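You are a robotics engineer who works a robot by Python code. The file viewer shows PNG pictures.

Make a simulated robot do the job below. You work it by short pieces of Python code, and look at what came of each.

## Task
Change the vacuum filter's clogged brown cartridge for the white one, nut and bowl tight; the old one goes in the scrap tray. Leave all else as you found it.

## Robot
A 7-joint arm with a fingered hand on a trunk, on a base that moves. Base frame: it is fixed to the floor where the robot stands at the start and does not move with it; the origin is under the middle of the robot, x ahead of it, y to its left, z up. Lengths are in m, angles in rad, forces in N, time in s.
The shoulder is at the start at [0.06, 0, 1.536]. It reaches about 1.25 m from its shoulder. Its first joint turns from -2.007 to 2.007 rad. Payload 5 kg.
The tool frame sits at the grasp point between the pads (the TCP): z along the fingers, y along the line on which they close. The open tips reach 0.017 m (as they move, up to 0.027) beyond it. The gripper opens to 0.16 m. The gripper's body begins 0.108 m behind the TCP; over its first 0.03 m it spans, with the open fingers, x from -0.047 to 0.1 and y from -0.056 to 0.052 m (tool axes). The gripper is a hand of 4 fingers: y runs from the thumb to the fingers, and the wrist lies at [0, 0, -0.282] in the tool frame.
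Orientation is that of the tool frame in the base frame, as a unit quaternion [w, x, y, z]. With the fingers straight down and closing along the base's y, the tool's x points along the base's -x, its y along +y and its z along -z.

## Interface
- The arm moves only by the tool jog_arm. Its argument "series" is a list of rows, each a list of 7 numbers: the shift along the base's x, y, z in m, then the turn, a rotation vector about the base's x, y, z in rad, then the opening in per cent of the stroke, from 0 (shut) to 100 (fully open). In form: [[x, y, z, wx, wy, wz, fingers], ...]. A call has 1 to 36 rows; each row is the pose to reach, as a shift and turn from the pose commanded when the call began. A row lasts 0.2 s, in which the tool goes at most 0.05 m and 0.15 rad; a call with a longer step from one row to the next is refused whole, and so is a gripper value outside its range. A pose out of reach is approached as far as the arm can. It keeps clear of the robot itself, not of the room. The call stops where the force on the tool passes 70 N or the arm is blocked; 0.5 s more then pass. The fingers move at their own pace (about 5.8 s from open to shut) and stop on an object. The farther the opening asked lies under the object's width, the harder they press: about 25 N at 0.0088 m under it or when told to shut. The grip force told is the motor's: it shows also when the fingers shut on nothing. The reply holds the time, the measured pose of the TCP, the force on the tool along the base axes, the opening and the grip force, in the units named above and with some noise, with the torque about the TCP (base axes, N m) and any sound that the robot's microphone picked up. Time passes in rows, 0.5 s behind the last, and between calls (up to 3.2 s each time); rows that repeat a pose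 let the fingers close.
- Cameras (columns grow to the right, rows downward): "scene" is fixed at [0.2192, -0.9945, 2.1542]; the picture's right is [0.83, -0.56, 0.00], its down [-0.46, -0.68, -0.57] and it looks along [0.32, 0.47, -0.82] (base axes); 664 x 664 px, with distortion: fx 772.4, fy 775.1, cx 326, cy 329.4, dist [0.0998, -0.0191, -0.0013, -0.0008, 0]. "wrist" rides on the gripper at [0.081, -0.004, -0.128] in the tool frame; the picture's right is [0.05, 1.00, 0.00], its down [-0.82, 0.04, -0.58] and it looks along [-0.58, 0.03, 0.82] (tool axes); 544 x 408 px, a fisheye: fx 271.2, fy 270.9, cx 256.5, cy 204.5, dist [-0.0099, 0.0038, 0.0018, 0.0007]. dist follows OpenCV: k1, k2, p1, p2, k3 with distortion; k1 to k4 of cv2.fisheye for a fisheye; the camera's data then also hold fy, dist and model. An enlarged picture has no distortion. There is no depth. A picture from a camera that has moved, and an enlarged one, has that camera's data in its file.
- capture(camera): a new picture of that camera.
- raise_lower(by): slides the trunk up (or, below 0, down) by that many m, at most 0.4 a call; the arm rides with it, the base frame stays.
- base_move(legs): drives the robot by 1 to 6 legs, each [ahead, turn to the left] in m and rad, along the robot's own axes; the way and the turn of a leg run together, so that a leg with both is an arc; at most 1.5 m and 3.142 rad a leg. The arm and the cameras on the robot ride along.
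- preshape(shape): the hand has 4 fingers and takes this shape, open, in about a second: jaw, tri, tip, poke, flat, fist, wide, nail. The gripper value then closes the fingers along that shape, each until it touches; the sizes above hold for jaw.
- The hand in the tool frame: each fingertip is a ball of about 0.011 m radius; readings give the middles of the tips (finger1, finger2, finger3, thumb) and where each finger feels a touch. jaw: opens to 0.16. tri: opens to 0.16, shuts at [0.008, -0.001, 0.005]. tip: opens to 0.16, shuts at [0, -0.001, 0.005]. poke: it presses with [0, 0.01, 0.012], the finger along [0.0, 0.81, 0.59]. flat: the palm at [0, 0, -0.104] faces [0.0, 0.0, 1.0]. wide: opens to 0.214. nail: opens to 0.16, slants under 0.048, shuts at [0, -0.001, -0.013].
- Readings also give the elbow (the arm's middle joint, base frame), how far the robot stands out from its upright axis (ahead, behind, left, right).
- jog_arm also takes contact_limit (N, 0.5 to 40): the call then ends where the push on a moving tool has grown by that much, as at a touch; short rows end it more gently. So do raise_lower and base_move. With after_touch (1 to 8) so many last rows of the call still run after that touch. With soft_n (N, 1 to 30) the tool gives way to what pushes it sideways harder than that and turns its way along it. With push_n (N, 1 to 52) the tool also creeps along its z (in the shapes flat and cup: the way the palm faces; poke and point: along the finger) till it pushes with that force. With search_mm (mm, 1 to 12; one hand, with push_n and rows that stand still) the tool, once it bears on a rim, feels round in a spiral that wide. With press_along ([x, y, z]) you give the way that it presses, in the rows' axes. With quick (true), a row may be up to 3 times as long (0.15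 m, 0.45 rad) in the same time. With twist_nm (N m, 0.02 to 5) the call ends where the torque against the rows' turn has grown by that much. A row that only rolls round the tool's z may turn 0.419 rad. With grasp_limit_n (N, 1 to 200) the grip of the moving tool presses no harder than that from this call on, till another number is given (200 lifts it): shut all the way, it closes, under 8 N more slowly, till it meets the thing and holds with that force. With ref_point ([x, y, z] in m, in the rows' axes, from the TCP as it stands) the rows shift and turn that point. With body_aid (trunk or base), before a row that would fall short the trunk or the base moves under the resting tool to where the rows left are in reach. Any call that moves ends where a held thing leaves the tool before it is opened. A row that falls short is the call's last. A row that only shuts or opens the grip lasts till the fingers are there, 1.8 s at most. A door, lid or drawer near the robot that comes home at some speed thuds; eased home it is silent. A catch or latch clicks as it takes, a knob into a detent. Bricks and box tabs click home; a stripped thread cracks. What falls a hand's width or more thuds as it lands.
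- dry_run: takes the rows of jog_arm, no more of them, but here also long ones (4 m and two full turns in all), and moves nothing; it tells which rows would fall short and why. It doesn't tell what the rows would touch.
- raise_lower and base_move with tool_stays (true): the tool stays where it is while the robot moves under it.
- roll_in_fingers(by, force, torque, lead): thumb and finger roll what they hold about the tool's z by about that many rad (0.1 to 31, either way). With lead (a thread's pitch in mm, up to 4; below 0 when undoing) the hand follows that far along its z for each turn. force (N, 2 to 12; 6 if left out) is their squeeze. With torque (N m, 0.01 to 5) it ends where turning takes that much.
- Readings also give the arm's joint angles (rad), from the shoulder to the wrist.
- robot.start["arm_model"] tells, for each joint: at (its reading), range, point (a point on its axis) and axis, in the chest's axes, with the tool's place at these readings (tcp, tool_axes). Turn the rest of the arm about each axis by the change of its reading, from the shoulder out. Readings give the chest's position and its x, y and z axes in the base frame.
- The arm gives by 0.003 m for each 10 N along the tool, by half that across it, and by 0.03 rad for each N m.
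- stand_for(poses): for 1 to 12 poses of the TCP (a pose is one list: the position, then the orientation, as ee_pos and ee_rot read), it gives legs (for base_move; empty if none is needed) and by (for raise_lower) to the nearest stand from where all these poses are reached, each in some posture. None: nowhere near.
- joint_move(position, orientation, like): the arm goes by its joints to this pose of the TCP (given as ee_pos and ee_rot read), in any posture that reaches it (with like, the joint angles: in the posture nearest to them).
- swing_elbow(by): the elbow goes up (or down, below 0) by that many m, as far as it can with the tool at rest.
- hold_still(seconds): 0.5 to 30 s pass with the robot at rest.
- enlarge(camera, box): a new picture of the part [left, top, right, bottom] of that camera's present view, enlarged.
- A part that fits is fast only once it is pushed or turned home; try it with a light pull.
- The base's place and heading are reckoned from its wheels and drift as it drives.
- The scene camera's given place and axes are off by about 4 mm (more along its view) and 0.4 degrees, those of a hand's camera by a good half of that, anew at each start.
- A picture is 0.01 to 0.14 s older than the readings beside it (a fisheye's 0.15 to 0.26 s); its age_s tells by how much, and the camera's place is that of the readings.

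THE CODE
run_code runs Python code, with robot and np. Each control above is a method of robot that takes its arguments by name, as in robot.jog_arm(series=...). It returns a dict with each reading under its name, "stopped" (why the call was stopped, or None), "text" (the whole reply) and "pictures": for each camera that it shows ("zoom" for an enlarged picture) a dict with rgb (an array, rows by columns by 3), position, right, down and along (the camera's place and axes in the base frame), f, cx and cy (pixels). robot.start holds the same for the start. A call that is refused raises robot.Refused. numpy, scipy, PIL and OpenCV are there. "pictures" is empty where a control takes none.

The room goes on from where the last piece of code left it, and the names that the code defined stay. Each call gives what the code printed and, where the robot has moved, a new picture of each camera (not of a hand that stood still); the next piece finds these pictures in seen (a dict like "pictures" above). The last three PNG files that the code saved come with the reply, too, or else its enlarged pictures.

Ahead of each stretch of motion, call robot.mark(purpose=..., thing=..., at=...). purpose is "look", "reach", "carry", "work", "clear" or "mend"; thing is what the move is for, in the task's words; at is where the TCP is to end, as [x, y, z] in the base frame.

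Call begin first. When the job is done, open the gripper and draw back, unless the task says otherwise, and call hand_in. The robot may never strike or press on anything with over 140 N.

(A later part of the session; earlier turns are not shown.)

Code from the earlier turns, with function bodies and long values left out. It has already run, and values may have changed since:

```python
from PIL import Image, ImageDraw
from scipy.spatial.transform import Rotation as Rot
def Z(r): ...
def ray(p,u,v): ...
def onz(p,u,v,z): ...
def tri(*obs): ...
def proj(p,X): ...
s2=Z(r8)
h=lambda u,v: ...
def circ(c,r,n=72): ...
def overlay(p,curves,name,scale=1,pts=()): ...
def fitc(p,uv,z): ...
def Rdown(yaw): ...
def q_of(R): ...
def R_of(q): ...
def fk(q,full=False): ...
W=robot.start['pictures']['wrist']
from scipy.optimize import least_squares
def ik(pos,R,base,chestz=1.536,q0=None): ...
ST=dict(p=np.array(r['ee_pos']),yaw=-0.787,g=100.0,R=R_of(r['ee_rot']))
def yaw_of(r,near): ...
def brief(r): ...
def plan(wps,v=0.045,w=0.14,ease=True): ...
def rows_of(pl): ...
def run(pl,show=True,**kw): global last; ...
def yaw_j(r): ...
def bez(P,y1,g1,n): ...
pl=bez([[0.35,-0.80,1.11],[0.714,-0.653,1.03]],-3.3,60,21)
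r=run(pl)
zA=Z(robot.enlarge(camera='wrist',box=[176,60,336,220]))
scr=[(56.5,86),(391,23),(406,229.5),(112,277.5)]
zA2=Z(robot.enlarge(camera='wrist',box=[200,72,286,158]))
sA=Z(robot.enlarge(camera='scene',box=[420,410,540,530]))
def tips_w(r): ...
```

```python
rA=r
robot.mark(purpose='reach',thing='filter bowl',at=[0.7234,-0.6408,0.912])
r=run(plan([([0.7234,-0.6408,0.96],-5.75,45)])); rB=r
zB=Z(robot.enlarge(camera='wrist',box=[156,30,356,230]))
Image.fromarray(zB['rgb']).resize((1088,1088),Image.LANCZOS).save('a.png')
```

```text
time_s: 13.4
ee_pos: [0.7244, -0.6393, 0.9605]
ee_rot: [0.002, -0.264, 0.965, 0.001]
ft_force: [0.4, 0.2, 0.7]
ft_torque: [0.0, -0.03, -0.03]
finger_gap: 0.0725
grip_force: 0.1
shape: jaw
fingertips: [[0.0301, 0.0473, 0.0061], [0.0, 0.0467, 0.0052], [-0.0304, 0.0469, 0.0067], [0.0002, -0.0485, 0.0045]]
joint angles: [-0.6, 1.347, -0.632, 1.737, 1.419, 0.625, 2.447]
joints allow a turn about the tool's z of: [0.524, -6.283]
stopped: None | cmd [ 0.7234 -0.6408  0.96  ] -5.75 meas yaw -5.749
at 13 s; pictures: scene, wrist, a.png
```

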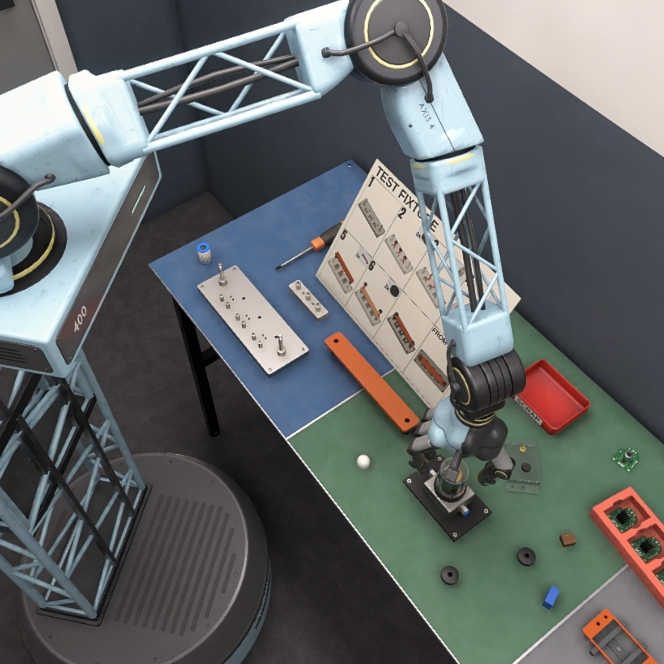

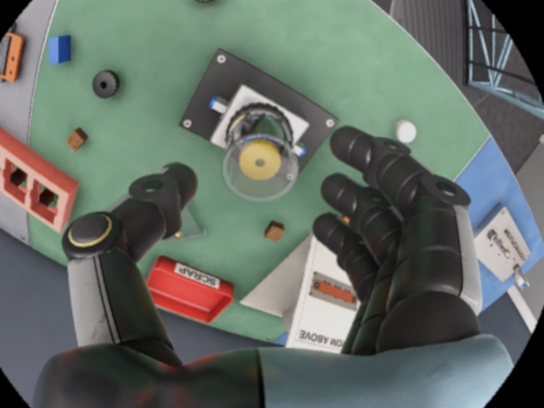

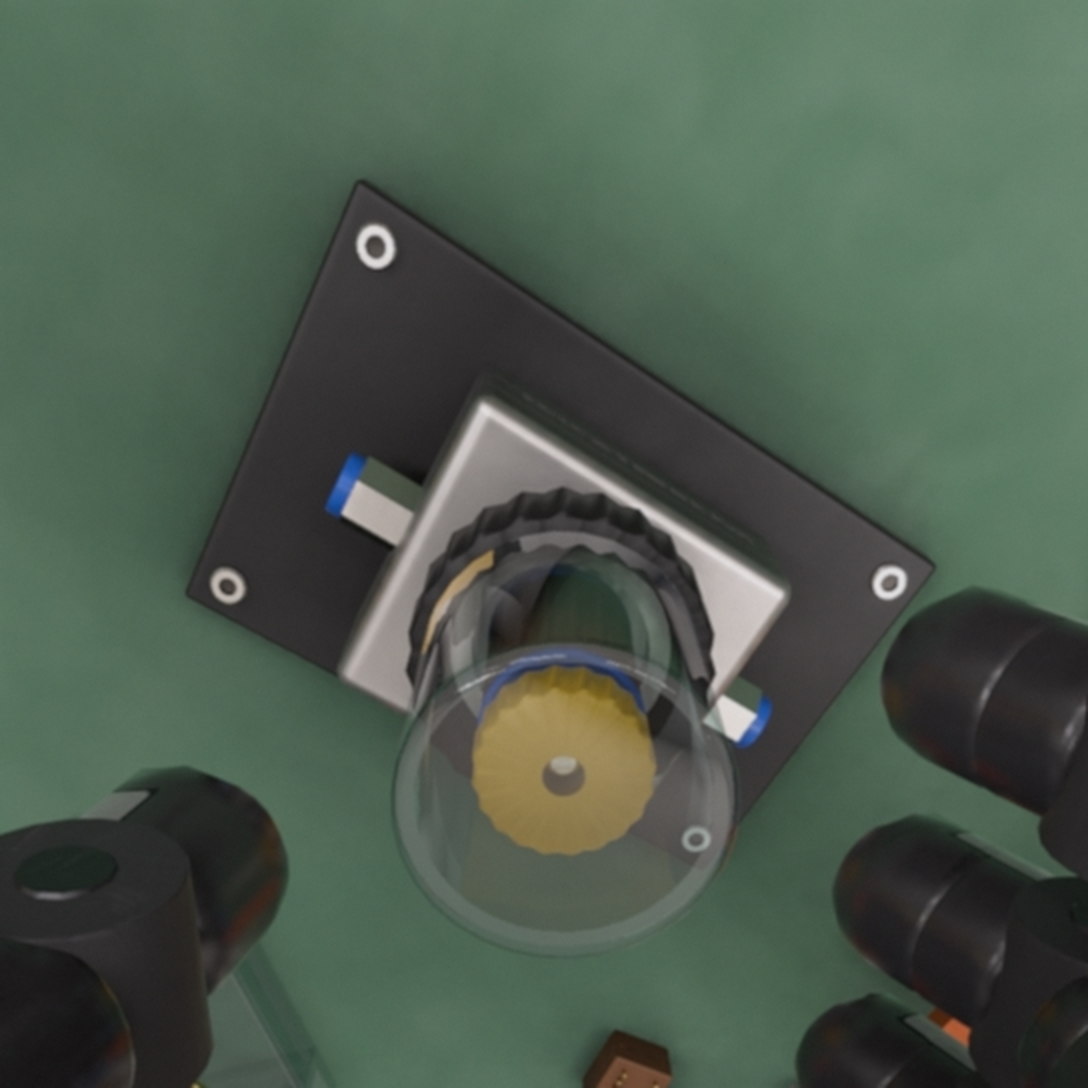

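```python
scrB=[h(696,839),h(228,586),h(376,246),h(889,582)]
for a,b in zip(scr,scrB): print(*tri((zA,*a),(zB,*b)))
print('nut',*tri((zA2,*h(543.5,651)),(zB,*h(563.5,776))))
def corr(p,c):
    q=dict(p); M=np.stack([p['right'],p['down'],p['along']],1); M2=M@Rot.from_rotvec(c[3:6]).as_matrix()
    q['position']=np.array(p['position'])+M@c[:3]; q['right'],q['down'],q['along']=M2.T; return q
loc=np.array([[.037,.062],[.037,-.062],[-.037,-.062],[-.037,.062]])
OBS=[(zA,i,scr[i]) for i in range(4)]+[(zB,i,scrB[i]) for i in range(4)]+[(zA2,4,h(543.5,651)),(zB,4,h(563.5,776))]
def model(x):
    cs,sn=np.cos(x[9]),np.sin(x[9]); P=np.c_[x[11]*loc@np.array([[cs,sn],[-sn,cs]])+x[6:8],np.full(4,x[8])]
    return np.vstack([P,[x[6],x[7],x[10]]])
def BA():
    def f(x):
        P=model(x); e=[]
        for p,i,uv in OBS:
            o,d=ray(corr(p,x[:6]),*uv); v=P[i]-o; e+=list((v-d*(v@d))/0.0003)
        return np.r_[e,x[:3]/0.0025,x[3:6]/0.004,(x[11]-1)/0.005]
    s=least_squares(f,np.r_[np.zeros(6),0.7234,-0.6408,0.829,0.04,0.922,1],x_scale=1e-3)
    print(s.x,'\nsd',np.sqrt(np.diag(np.linalg.inv(s.jac.T@s.jac))),'\ncost',s.cost); return s.x
X=BA(); CC=X[:6]
for z in (0.932,0.935,0.938): print(z,fitc(corr(zB,CC),[h(*u) for u in [(391,800),(564,956),(739,795),(565,645),(440,905),(690,905)]],z)[:2], fitc(corr(zA2,CC),[h(*u) for u in [(205,680),(540,1012),(867,680),(540,352),(300,915),(775,910)]],z)[:2])
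```

```text
[ 0.7568 -0.5759  0.8327] [0.00199424407350307, 0.001994244073502936]
[ 0.7635 -0.6982  0.8312] [0.0022813695851964712, 0.002281369585196362]
[ 0.6903 -0.7021  0.8318] [0.002392460452703531, 0.002392460452703472]
[ 0.6839 -0.5803  0.8337] [0.0018687266999365098, 0.0018687266999366777]
nut [ 0.7234 -0.6392  0.9244] [0.0019294899410109698, 0.001929489941011138]
[-0.0018 -0.0007 -0.0005  0.0005 -0.0015 -0.0006  0.7245 -0.6386  0.8284
  0.0524  0.9215  1.001 ] 
sd [0.0006 0.0017 0.0021 0.0033 0.0027 0.0034 0.0002 0.0001 0.0029 0.0043
 0.0028 0.0046] 
cost 1.4416668033141413
0.932 (array([ 0.7251, -0.6382]), np.float64(0.025482737334249186)) (array([ 0.7236, -0.6383]), np.float64(0.02567647261289286))
0.935 (array([ 0.7238, -0.6391]), np.float64(0.02499109408756111)) (array([ 0.7246, -0.6386]), np.float64(0.02533714363161591))
0.938 (array([ 0.7225, -0.6401]), np.float64(0.024499450840820114)) (array([ 0.7256, -0.6389]), np.float64(0.024997814650304834))
at 13 s; pictures: none, as the robot has not moved
```

```python
F=np.array([0.7245,-0.6386])
c=robot.capture(camera='wrist'); print(c['text'], list(c.keys()))
ST['p']=np.array([0.7241,-0.6397,0.9605])
r=run(plan([([*F,0.925],None,44),([*F,0.906],None,42)]))
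```

```text
taken ['stopped', 'text', 'taken', 'pictures']
time_s: 14.2
ee_pos: [0.724, -0.64, 0.906]
ee_rot: [0.001, -0.265, 0.964, 0.001]
ft_force: [0.6, 0.8, 1.6]
ft_torque: [0.01, -0.02, 0.0]
finger_gap: 0.0666
grip_force: 0.1
shape: jaw
fingertips: [[0.0294, 0.0433, 0.0048], [-0.0003, 0.0441, 0.006], [-0.0302, 0.0441, 0.0058], [0.0008, -0.045, 0.0037]]
joint angles: [-0.574, 1.433, -0.593, 1.663, 1.461, 0.593, 2.431]
joints allow a turn about the tool's z of: [0.524, -6.283]
stopped: None | cmd [ 0.7245 -0.6386  0.906 ] -5.75 meas yaw -5.747
at 14 s; pictures: scene, wrist
```

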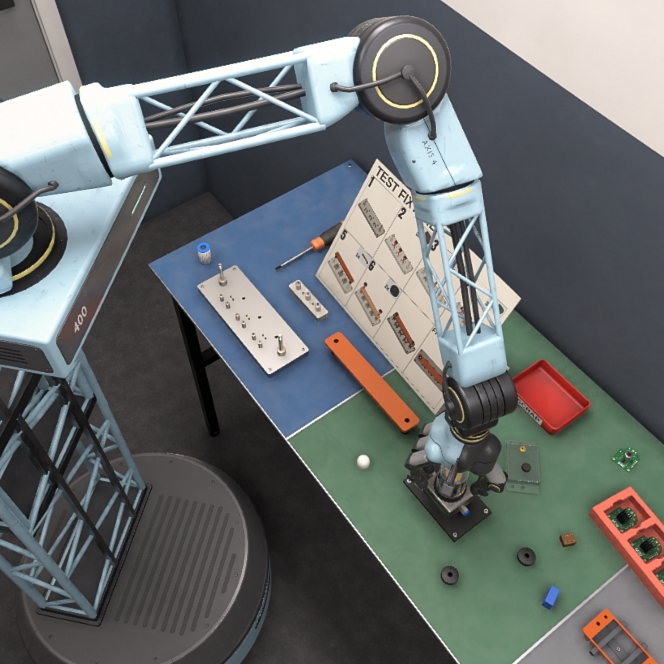

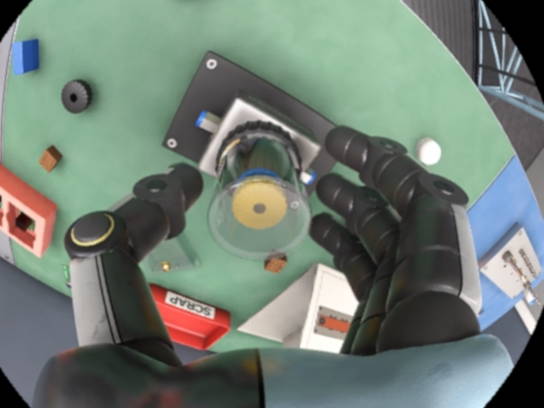

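```python
rC=r
def cam_nom(r): return np.array(r['ee_pos'])+R_of(r['ee_rot']).apply([0.081,-0.004,-0.128])
for i in range(4):
    c=robot.capture(camera='wrist')['pictures']['wrist']; print(c['position'],c['along'],c['right'])
print('nom',cam_nom(rC)); print('B',zB['position'],cam_nom(rB)); print('A',zA['position'],zA2['position'],cam_nom(rA)); print('0',W['position'],cam_nom(robot.start))
zC=Z(robot.enlarge(camera='wrist',box=[146,45,366,265]))
Image.fromarray(zC['rgb']).resize((1088,1088),Image.LANCZOS).save('a.png')
```

```text
[ 0.656  -0.6853  1.0345] [ 0.479   0.3234 -0.8161] [-0.5549  0.8319  0.0039]
[ 0.656  -0.6853  1.0345] [ 0.479   0.3234 -0.8161] [-0.5549  0.8319  0.0039]
[ 0.656  -0.6853  1.0345] [ 0.479   0.3234 -0.8161] [-0.5549  0.8319  0.0039]
[ 0.656  -0.6853  1.0345] [ 0.479   0.3234 -0.8161] [-0.5549  0.8319  0.0039]
nom [ 0.6562 -0.6852  1.0338]
B [ 0.6571 -0.6847  1.0875] [ 0.6563 -0.6844  1.0881]
A [ 0.7954 -0.6622  1.159 ] [ 0.7954 -0.6622  1.159 ] [ 0.7945 -0.662   1.1589]
0 [ 0.1088 -0.5418  1.2499] [ 0.1079 -0.5418  1.2477]
at 14 s; pictures: a.png
```

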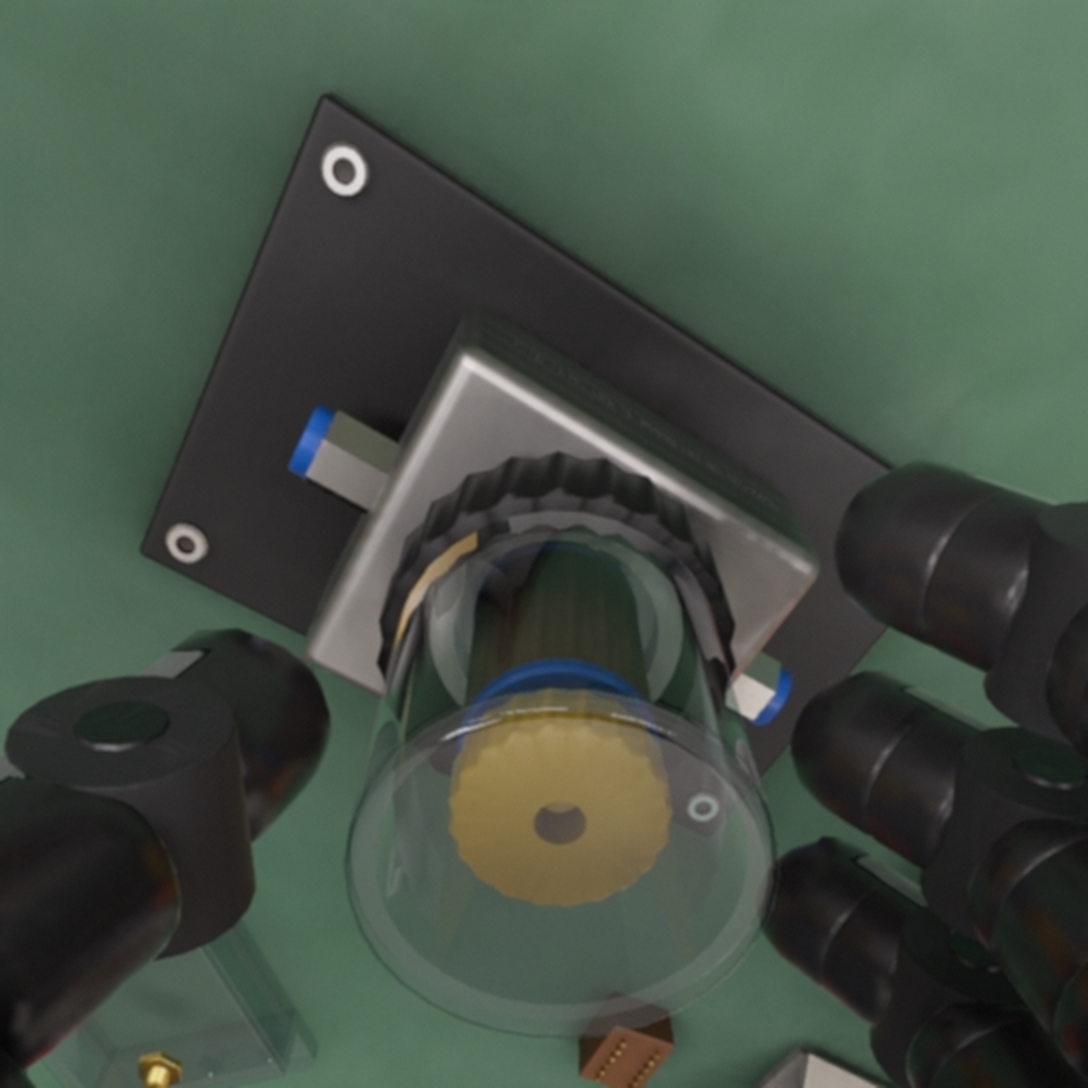

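```python
OBS+=[(zC,0,h(703,807.5)),(zC,1,h(187,543)),(zC,2,h(344.5,170)),(zC,4,h(560,823))]
def BA():
    views=[]
    for p,_,_ in OBS:
        k=tuple(p['position'])
        if k not in views: views.append(k)
    def f(x):
        P=model(x); e=[]
        for p,i,uv in OBS:
            j=views.index(tuple(p['position']))
            o,d=ray(corr(p,x[:6]),*uv); v=P[i]-o-x[12+3*j:15+3*j]; e+=list((v-d*(v@d))/0.0002)
        return np.r_[e,x[:3]/0.0025,x[3:6]/0.004,(x[11]-1)/0.003,x[12:]/0.0005]
    s=least_squares(f,np.r_[np.zeros(6),0.7234,-0.6408,0.829,0.04,0.922,1,np.zeros(3*len(views))],x_scale=1e-3)
    print(s.x,'\nsd',np.sqrt(np.diag(np.linalg.inv(s.jac.T@s.jac)))[:12],'\ncost',s.cost); return s.x
X=BA(); CC=X[:6]
pc=corr(zC,CC); F=X[6:8]
def sph(p,c,r):
    d=c-p['position']; d/=np.linalg.norm(d); a=np.cross(d,[0,0,1.]); a/=np.linalg.norm(a); b=np.cross(d,a); t=np.linspace(0,2*np.pi,50)
    return c+r*(np.cos(t)[:,None]*a+np.sin(t)[:,None]*b)
overlay(pc,[circ([*F,0.934],0.025),circ([*F,X[10]],0.014),circ([*F,0.905],0.014),circ([*F,0.861],0.014),circ([*F,0.861],0.029),circ([*F,0.876],0.029)]+[sph(pc,t,0.011) for t in tips_w(rC)],'a.png',2)
```

```text
[-0.0014  0.0001  0.      0.0026 -0.0017 -0.0009  0.7243 -0.6388  0.8284
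  0.0522  0.922   1.0005 -0.      0.     -0.0002 -0.0004 -0.0007  0.0001
  0.0004  0.0007  0.    ] 
sd [0.0005 0.0016 0.0021 0.0026 0.0025 0.0033 0.0004 0.0003 0.0027 0.0041
 0.0026 0.0028] 
cost 6.188317399669262
at 14 s; pictures: a.png
```

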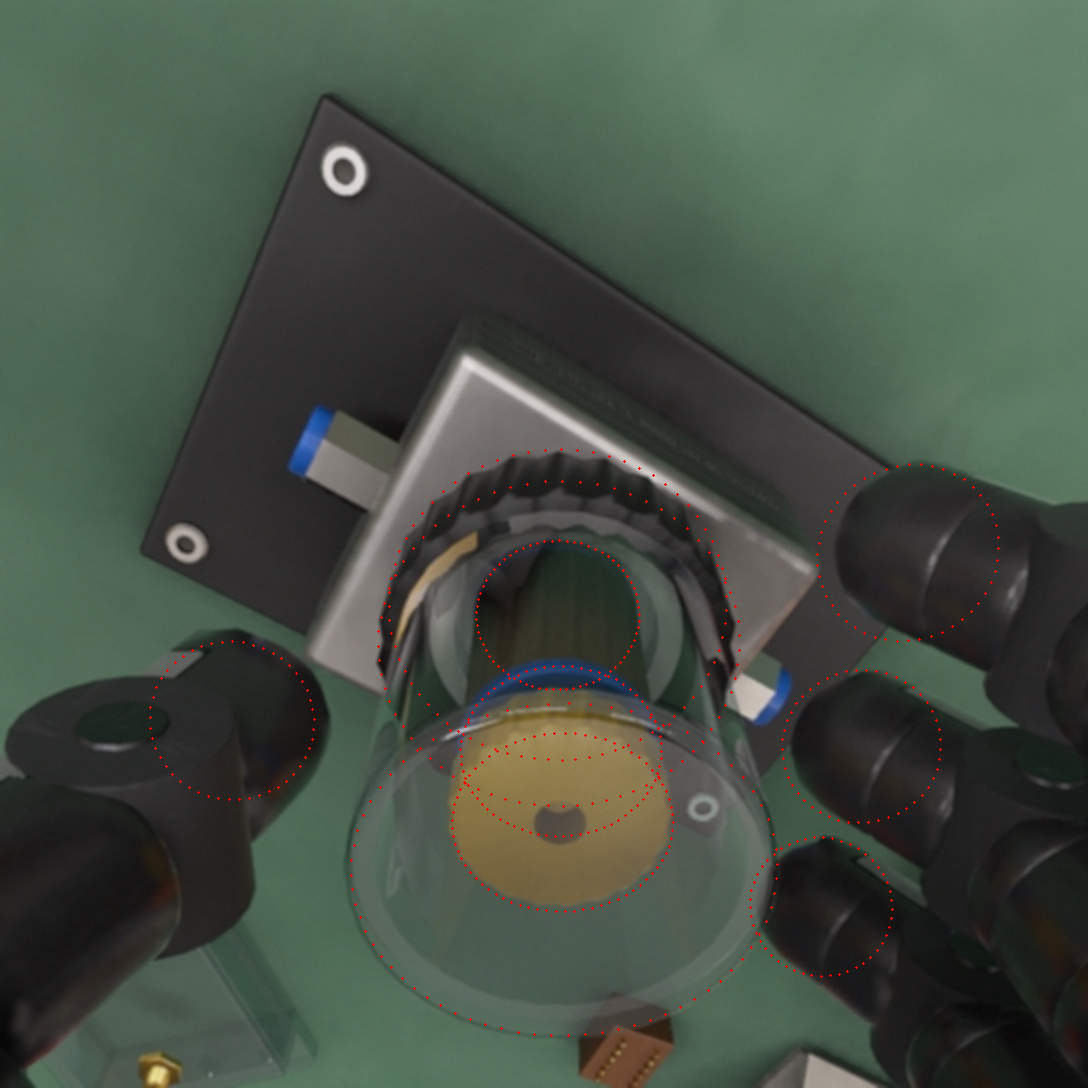

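```python
ST['p']=np.array([0.7239,-0.6397,0.906])
r=run(plan([([*F,0.906],None,38,1),(None,None,0,1),(None,None,0,3)]),grasp_limit_n=25)
```

```text
time_s: 18.4
ee_pos: [0.7236, -0.6381, 0.906]
ee_rot: [0.001, -0.265, 0.964, 0.001]
ft_force: [1.3, 1.2, 0.5]
mean force: [0.88, 1.21, 0.06]
ft_torque: [0.02, 0.01, -0.05]
finger_gap: 0.0324
grip_force: 24.7
shape: jaw
fingertips: [[0.03, 0.0158, 0.0061], [-0.0004, 0.0321, 0.006], [-0.0307, 0.0089, 0.006], [0.0003, -0.0349, 0.0035]]
touch: [[0.024, 0.0121, 0.0059], [0.0022, 0.0249, 0.0056], [-0.0229, 0.007, 0.006], [-0.0005, -0.026, 0.0041]]
joint angles: [-0.574, 1.433, -0.592, 1.665, 1.461, 0.593, 2.433]
joints allow a turn about the tool's z of: [0.524, -6.283]
stopped: None | cmd [ 0.7243 -0.6388  0.906 ] -5.75 meas yaw -5.747
at 18 s; pictures: scene, wrist
```

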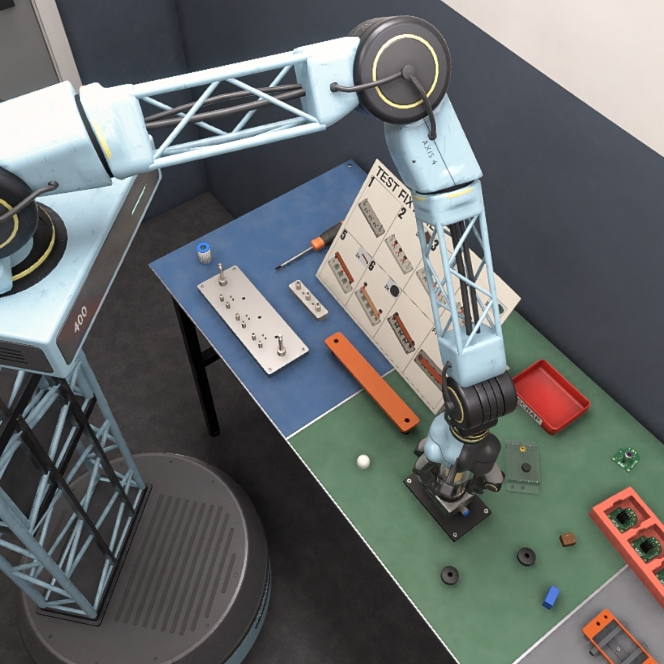

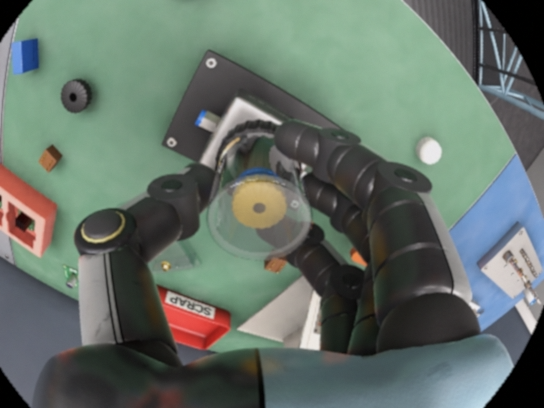

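```python
BOX=[186,95,336,265]
g0=Z(robot.enlarge(camera='wrist',box=BOX))
robot.mark(purpose='work',thing='filter bowl',at=[*map(float,F),0.908])
r=run(plan([([*F,0.9061],-5.45,0,3),([*F,0.9068],-3.75,0,6)]),twist_nm=1.5)
g1=Z(robot.enlarge(camera='wrist',box=BOX))
Image.fromarray(np.hstack([g0['rgb'],g1['rgb']])).save('a.png')
```

```text
time_s: 20.6
ee_pos: [0.7236, -0.6373, 0.907]
ee_rot: [0.001, 0.954, -0.299, -0.004]
ft_force: [-4.8, 2.7, 1.1]
ft_torque: [-0.04, 0.08, -0.05]
finger_gap: 0.0328
grip_force: 25.2
shape: jaw
fingertips: [[0.03, 0.0158, 0.0061], [0.0001, 0.0338, 0.0056], [-0.0308, 0.0101, 0.0062], [-0.0002, -0.0336, 0.0025]]
touch: [[0.0224, 0.0116, 0.0062], [0.0021, 0.025, 0.0054], [-0.023, 0.0067, 0.0058], [0.0001, -0.0251, 0.0031]]
joint angles: [-0.452, 1.363, -0.429, 1.665, 1.267, 0.436, 0.508]
joints allow a turn about the tool's z of: [2.443, -5.411]
stopped: None | cmd [ 0.7243 -0.6388  0.9068] -3.75 meas yaw -3.749
at 21 s; pictures: scene, wrist, a.png
```

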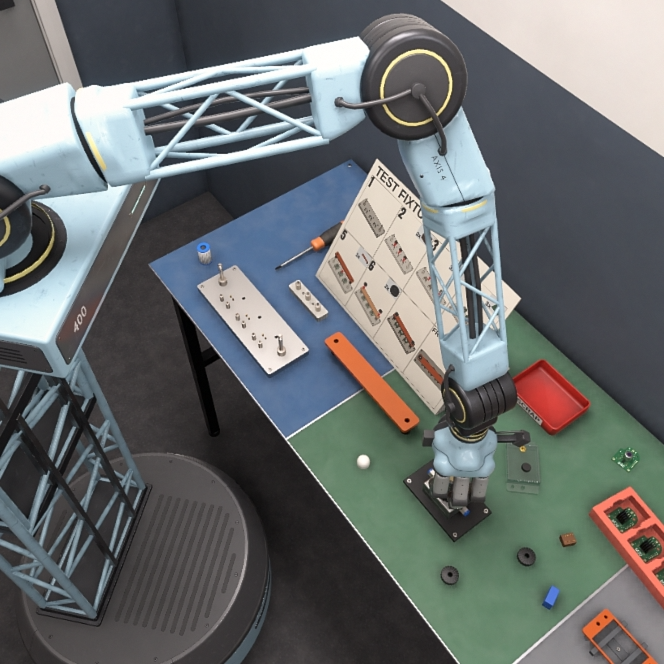

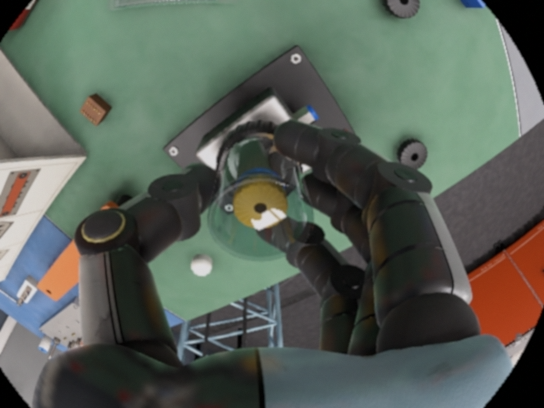

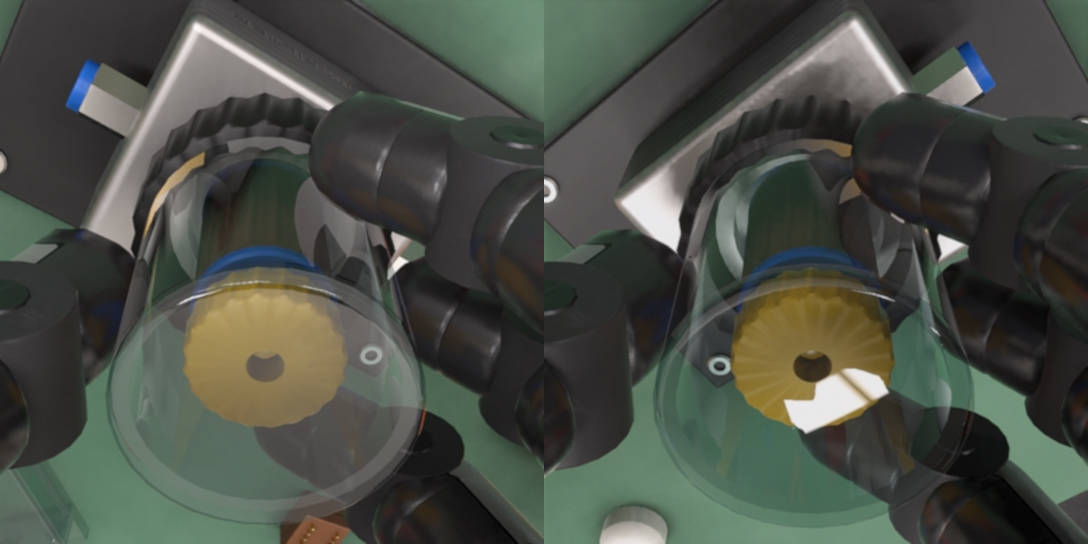

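```python
F=np.array([0.7240,-0.6384])
r=run(plan([([*F,0.9088],0.45,0,11),([*F,0.9100],0.5,0,1),(None,None,0,2)]),twist_nm=1.0)
g2=Z(robot.enlarge(camera='wrist',box=BOX))
Image.fromarray(np.hstack([g0['rgb'],g2['rgb']])).save('a.png')
```

```text
time_s: 23.6
ee_pos: [0.7249, -0.6391, 0.909]
ee_rot: [0.001, -0.248, 0.969, 0.003]
ft_force: [0.4, 0.2, -4.4]
mean force: [1.7, -1.22, -4.24]
ft_torque: [0.07, -0.02, -0.04]
finger_gap: 0.0331
grip_force: 25.5
shape: jaw
fingertips: [[0.03, 0.0158, 0.0061], [-0.0001, 0.0327, 0.0057], [-0.0294, 0.0096, 0.0059], [-0.0001, -0.0354, 0.0023]]
touch: [[0.0233, 0.0118, 0.0064], [0.0024, 0.0255, 0.0057], [-0.0234, 0.0069, 0.0058], [-0.0003, -0.0244, 0.0032]]
joint angles: [-0.016, 1.293, 0.105, 1.665, -0.478, 0.211, -2.344]
joints allow a turn about the tool's z of: [6.283, -1.222]
stopped: None | cmd [ 0.724  -0.6384  0.91  ] 0.5 meas yaw 0.501
at 24 s; pictures: scene, wrist, a.png
```

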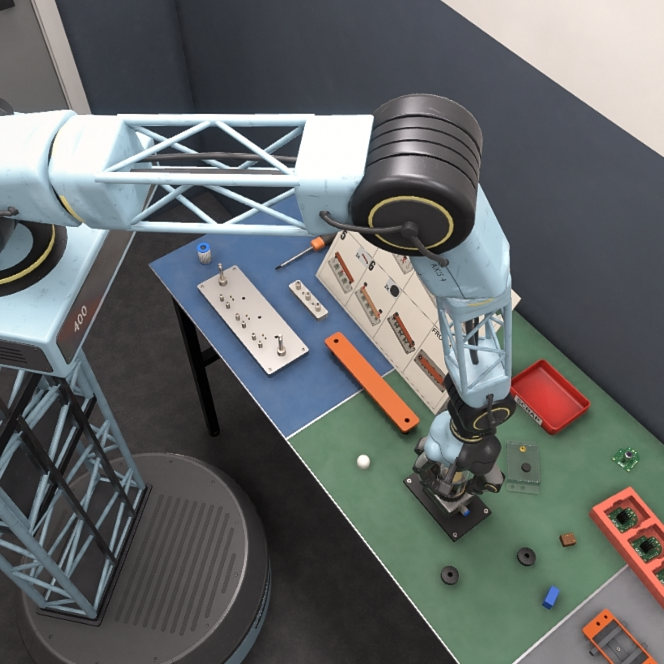

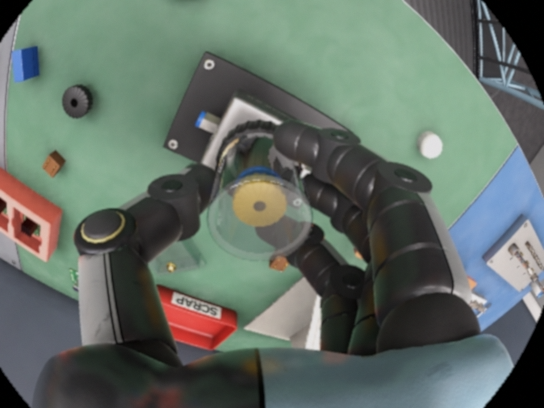

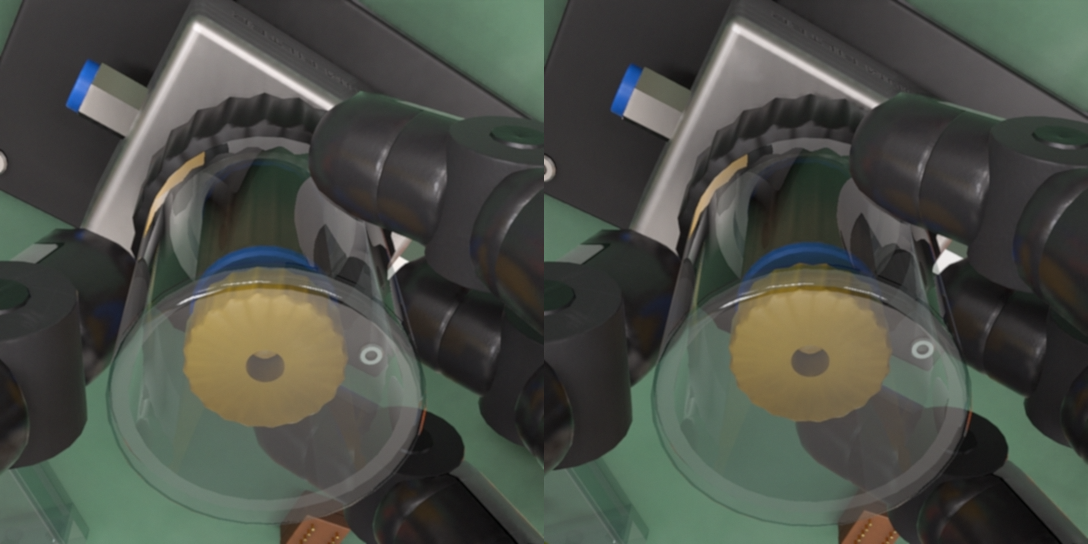

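```python
F=np.array([0.7242,-0.6386])
r=run(plan([([*F,0.9105],1.55,0,3),(None,None,0,2)]),twist_nm=1.0)
```

```text
time_s: 24.6
ee_pos: [0.7244, -0.6386, 0.9095]
ee_rot: [0.0, -0.701, 0.713, 0.0]
ft_force: [-3.4, 0.5, -5.7]
mean force: [-0.95, 1.19, -4.86]
ft_torque: [0.12, 0.11, -0.04]
finger_gap: 0.0329
grip_force: 25.7
shape: jaw
fingertips: [[0.03, 0.0158, 0.0061], [-0.0001, 0.0327, 0.0057], [-0.0294, 0.0102, 0.0078], [-0.0001, -0.0354, 0.0023]]
touch: [[0.0225, 0.0113, 0.006], [0.0023, 0.0255, 0.0061], [-0.0233, 0.0069, 0.0071], [0.0006, -0.0251, 0.0032]]
joint angles: [0.089, 1.307, 0.236, 1.669, -0.929, 0.284, -3.028]
joints allow a turn about the tool's z of: [6.283, -0.175]
stopped: None | cmd [ 0.7242 -0.6386  0.9105] 1.55 meas yaw 1.554
at 25 s; pictures: scene, wrist
```

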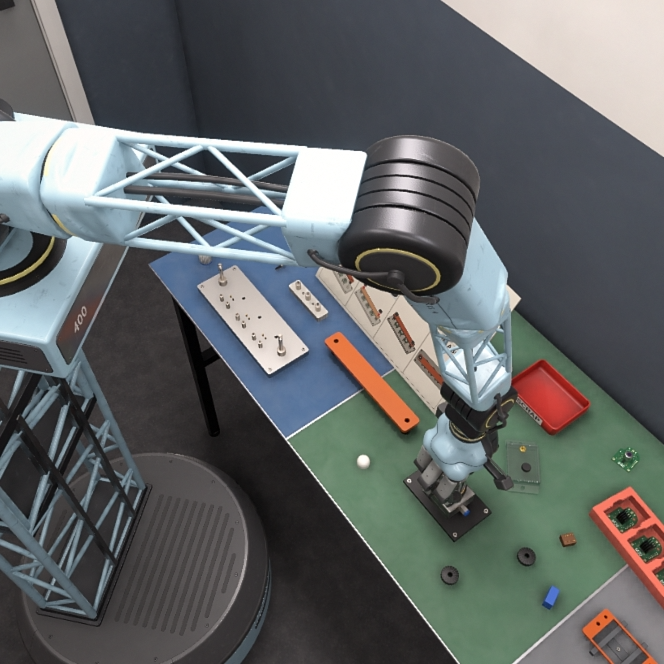

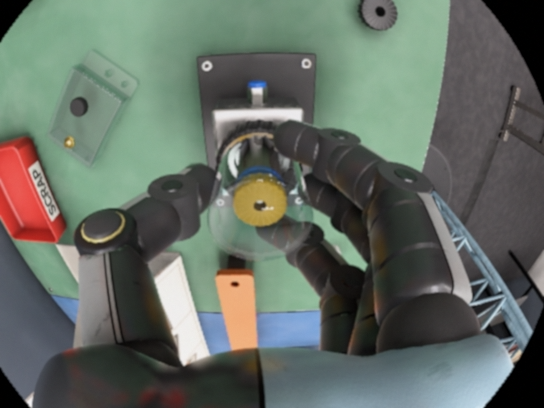

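```python
r=run(plan([([*F,0.909],None,0,1),(None,None,39,1),(None,None,39,1)]),show=False)
print(r['finger_gap'],r['fingertips'],r.get('touch'))
assert r['finger_gap']>0.057
r=run(plan([(None,-5.6,39,18)]),show=False); print(r['ee_pos'],r['joint angles'],r['stopped'])
r=run(plan([(None,None,0,1),(None,None,0,1)]))
assert r['grip_force']>18
z=0.909
for k,(y1,dz) in enumerate([(-3.2,0.0023),(-1.2,0.0007),(0.8,0.0007)]):
    z+=dz
    r=run(plan([([*F,z],y1,0,6),(None,None,0,2)]),twist_nm=1.0,show=False)
    print(y1,z,r['ee_pos'],r['mean force'],r['ft_torque'],r['stopped'])
    if r['stopped'] or r['mean force'][2]>-2.0: break
brief(r)
g2=Z(robot.enlarge(camera='wrist',box=BOX))
Image.fromarray(np.hstack([g0['rgb'],g2['rgb']])).save('a.png')
```

```text
0.0648 [[0.0305, 0.0417, 0.0072], [0.0004, 0.0432, 0.0057], [-0.0305, 0.0423, 0.0059], [0.0001, -0.0465, 0.0048]] None
Traceback (most recent call last):
  File "code20", line 5, in <module>
    r=run(plan([(None,-5.6,39,18)]),show=False); print(r['ee_pos'],r['joint angles'],r['stopped'])
  File "code9", line 22, in run
    r=robot.jog_arm(series=rows_of(pl),**kw); last=r
Refused: -7.1499999999999995 is not a number from -6.98132 to 6.98132
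at 27 s; pictures: scene, wrist
```

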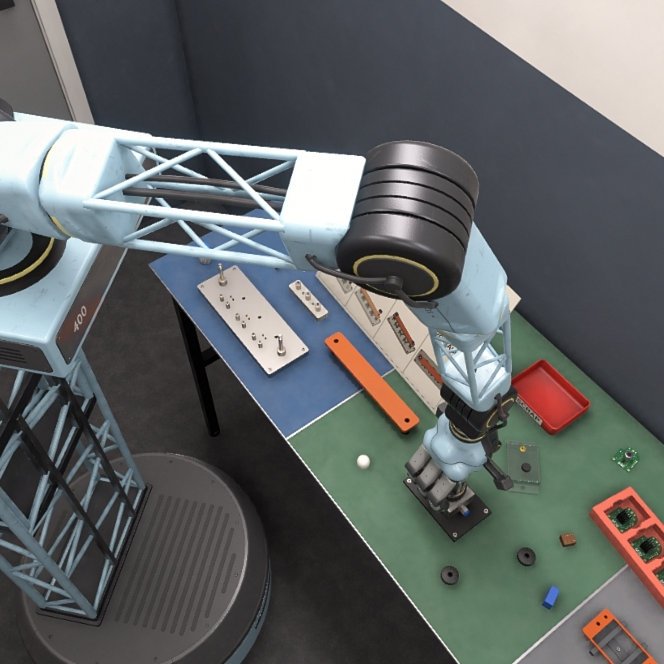

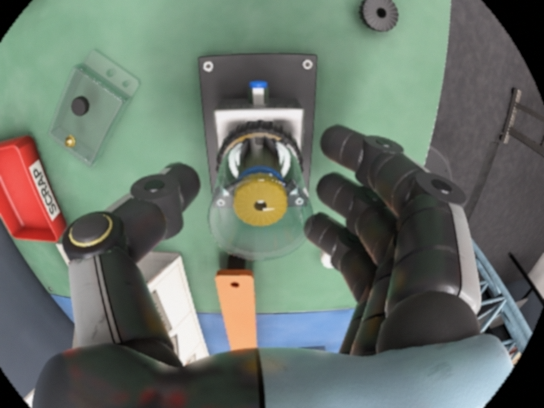

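```python
zD=Z(robot.enlarge(camera='wrist',box=[170,45,346,221])); rD=r
r=run(plan([(None,-5.35,39,17),(None,None,0,1),(None,None,0,1)]))
assert r['grip_force']>18
z=0.909
for k,(y1,dz) in enumerate([(-3.0,0.0023),(-1.0,0.0007),(1.0,0.0007)]):
    z+=dz
    r=run(plan([([*F,z],y1,0,6),(None,None,0,2)]),twist_nm=1.0,show=False)
    print(y1,z,r['ee_pos'],r.get('mean force'),r['ft_torque'],r['stopped'])
    if r['stopped'] or r['mean force'][2]>-2.0: break
brief(r)
g2=Z(robot.enlarge(camera='wrist',box=BOX))
Image.fromarray(np.hstack([g0['rgb'],g2['rgb']])).save('a.png')
Image.fromarray(zD['rgb']).resize((1088,1088),Image.LANCZOS).save('b.png')
```

```text
time_s: 34.2
ee_pos: [0.7248, -0.6381, 0.9076]
ee_rot: [0.0, -0.448, 0.894, 0.003]
ft_force: [1.0, 2.4, 0.2]
mean force: [0.07, 0.76, 0.3]
ft_torque: [0.05, 0.08, -0.08]
finger_gap: 0.0311
grip_force: 24.9
shape: jaw
fingertips: [[0.0305, 0.0159, 0.0063], [-0.0002, 0.0336, 0.0061], [-0.03, 0.0094, 0.0066], [-0.0005, -0.0337, 0.0046]]
touch: [[0.0232, 0.0114, 0.0054], [0.0005, 0.0254, 0.0059], [-0.0232, 0.0067, 0.0058], [-0.0008, -0.0251, 0.0039]]
joint angles: [-0.564, 1.422, -0.578, 1.667, 1.438, 0.579, 2.047]
joints allow a turn about the tool's z of: [0.873, -6.283]
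stopped: None | cmd [ 0.7242 -0.6386  0.909 ] -5.35 meas yaw -5.354

-3.0 0.9113 [0.7219, -0.6398, 0.9095] [-2.72, 2.04, -2.7] [-0.14, 0.0, -0.05] None
-1.0 0.912 [0.7247, -0.6397, 0.9102] [-0.83, -1.98, -3.86] [-0.04, -0.08, 0.01] None
1.0 0.9127000000000001 [0.7244, -0.639, 0.9103] [-1.04, 2.33, -5.45] [0.09, 0.13, -0.05] None
time_s: 39.4
ee_pos: [0.7244, -0.639, 0.9103]
ee_rot: [-0.001, -0.481, 0.877, 0.002]
ft_force: [-1.4, 2.3, -8.1]
mean force: [-1.04, 2.33, -5.45]
ft_torque: [0.09, 0.13, -0.05]
finger_gap: 0.0302
grip_force: 24.9
shape: jaw
fingertips: [[0.0297, 0.0157, 0.0068], [-0.0002, 0.0336, 0.0061], [-0.0302, 0.0099, 0.0073], [-0.0005, -0.0337, 0.0046]]
touch: [[0.0237, 0.012, 0.0073], [0.0013, 0.0254, 0.0057], [-0.0225, 0.0072, 0.0071], [-0.0011, -0.0254, 0.0038]]
joint angles: [0.171, 1.326, 0.339, 1.672, -1.133, 0.365, -2.34]
joints allow a turn about the tool's z of: [6.283, -0.698]
stopped: None | cmd [ 0.7242 -0.6386  0.9127] 1.0 meas yaw 1.003
at 39 s; pictures: scene, wrist, a.png, b.png
```

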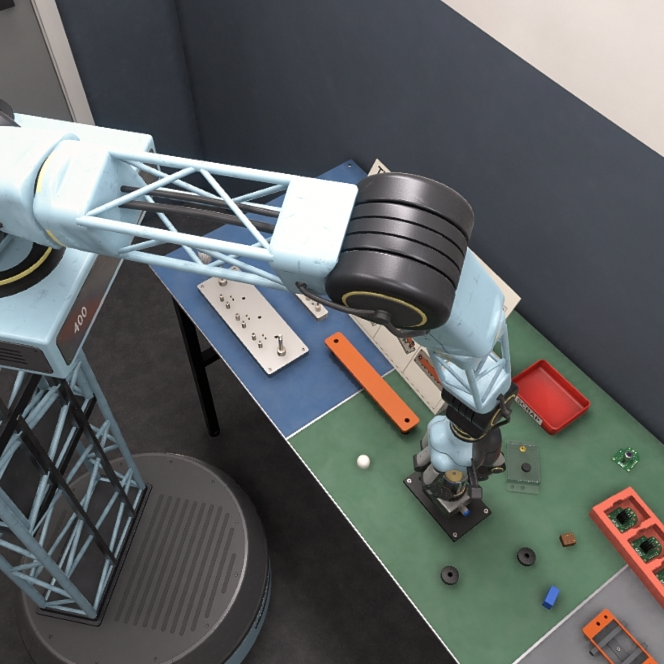

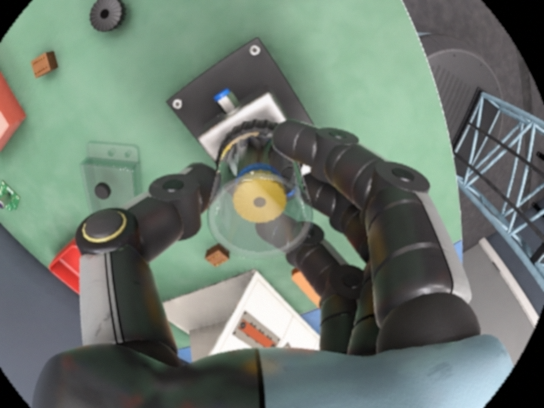

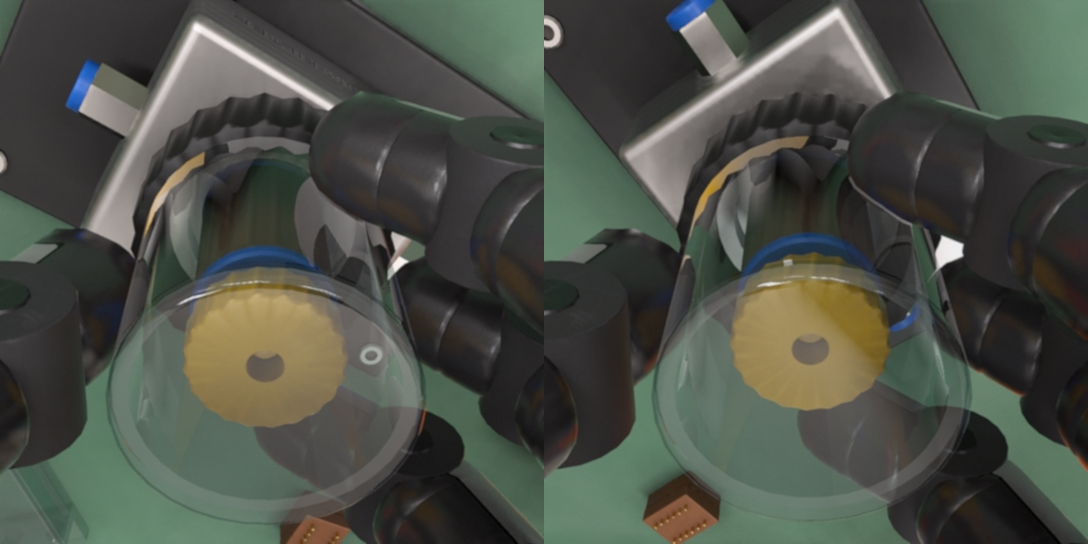

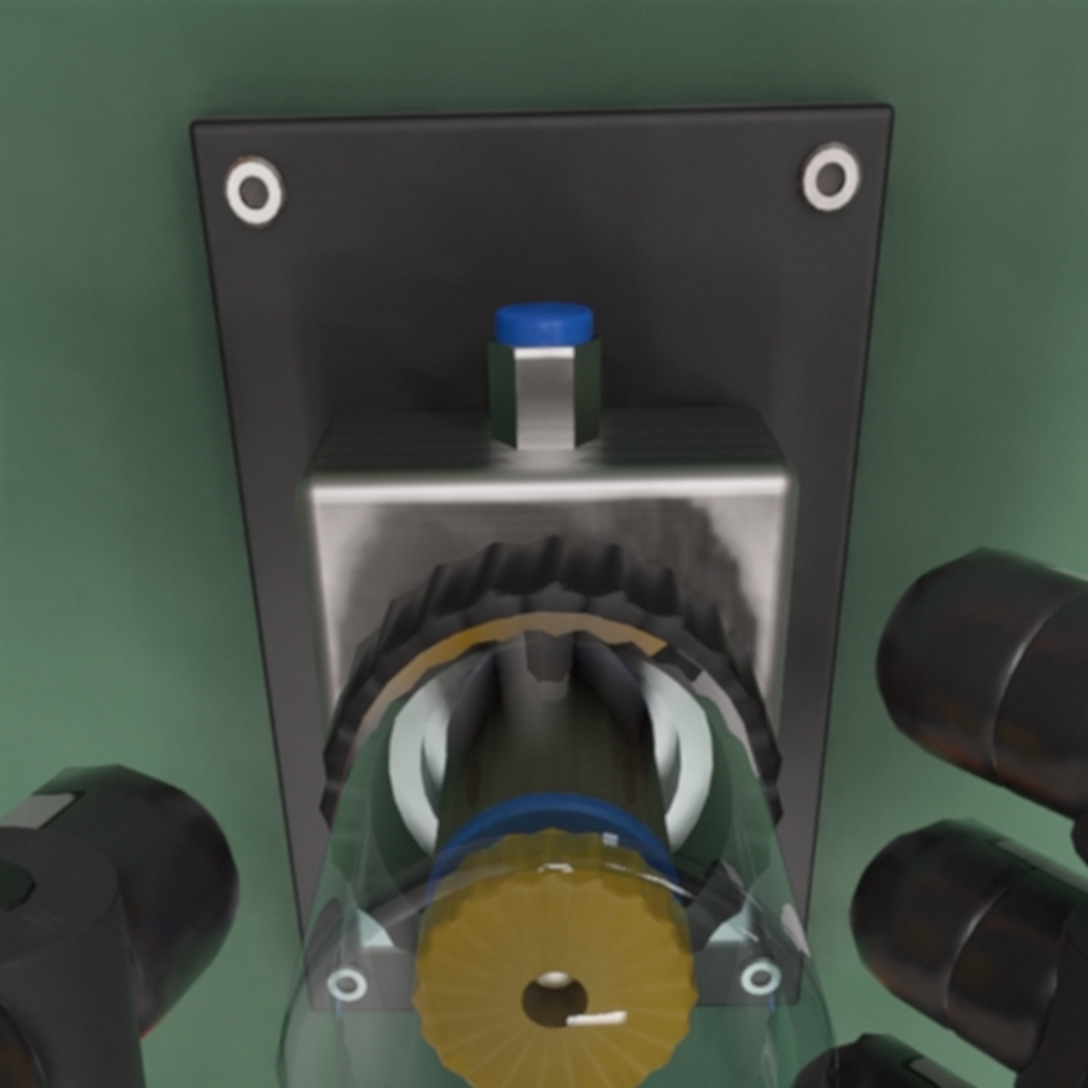

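```python
OBS+=[(zD,1,h(254,191)),(zD,2,h(831,177)),(zD,3,h(760.5,977)),(zD,0,h(346.5,984)),(zD,4,h(555,999))]
X=BA(); CC=X[:6]
def bowl_h(p,nut,edge):
    p=corr(p,CC); n=onz(p,*nut,X[10])[:2]
    zs=np.arange(0.925,0.95,0.0002); e=[np.linalg.norm(fitc(p,edge,z)[0]-n) for z in zs]; z=zs[np.argmin(e)]
    return n,z,fitc(p,edge,z)[1]
print(bowl_h(g0,(265,367),[(107,395),(265,523),(425,395),(265,279)]))
print(bowl_h(g2,(811-544,349),[(653-544,390),(811-544,517),(970-544,390),(811-544,276)]))
a=Z(robot.enlarge(camera='wrist',box=[216,100,300,170])); b=Z(robot.enlarge(camera='scene', box=[420,450,485,515]))
Image.fromarray(a['rgb']).resize((1088,1088),Image.LANCZOS).save('a.png')
Image.fromarray(np.hstack([s2['rgb'],b['rgb']])).save('b.png')
```

```text
[-0.0014  0.     -0.      0.0025 -0.0015 -0.0009  0.7243 -0.6387  0.8286
  0.0523  0.922   1.0002 -0.      0.0002 -0.0001 -0.0003 -0.0006  0.0002
  0.0005  0.0007  0.0001 -0.0002 -0.0003 -0.0002] 
sd [0.0005 0.0015 0.0021 0.0023 0.0024 0.0033 0.0003 0.0003 0.0026 0.004
 0.0026 0.0027] 
cost 7.51823817131508
(array([ 0.7256, -0.6376]), np.float64(0.9349999999999989), np.float64(0.025177689348768573))
(array([ 0.7254, -0.6373]), np.float64(0.9389999999999985), np.float64(0.02501460159912354))
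at 39 s; pictures: a.png, b.png
```

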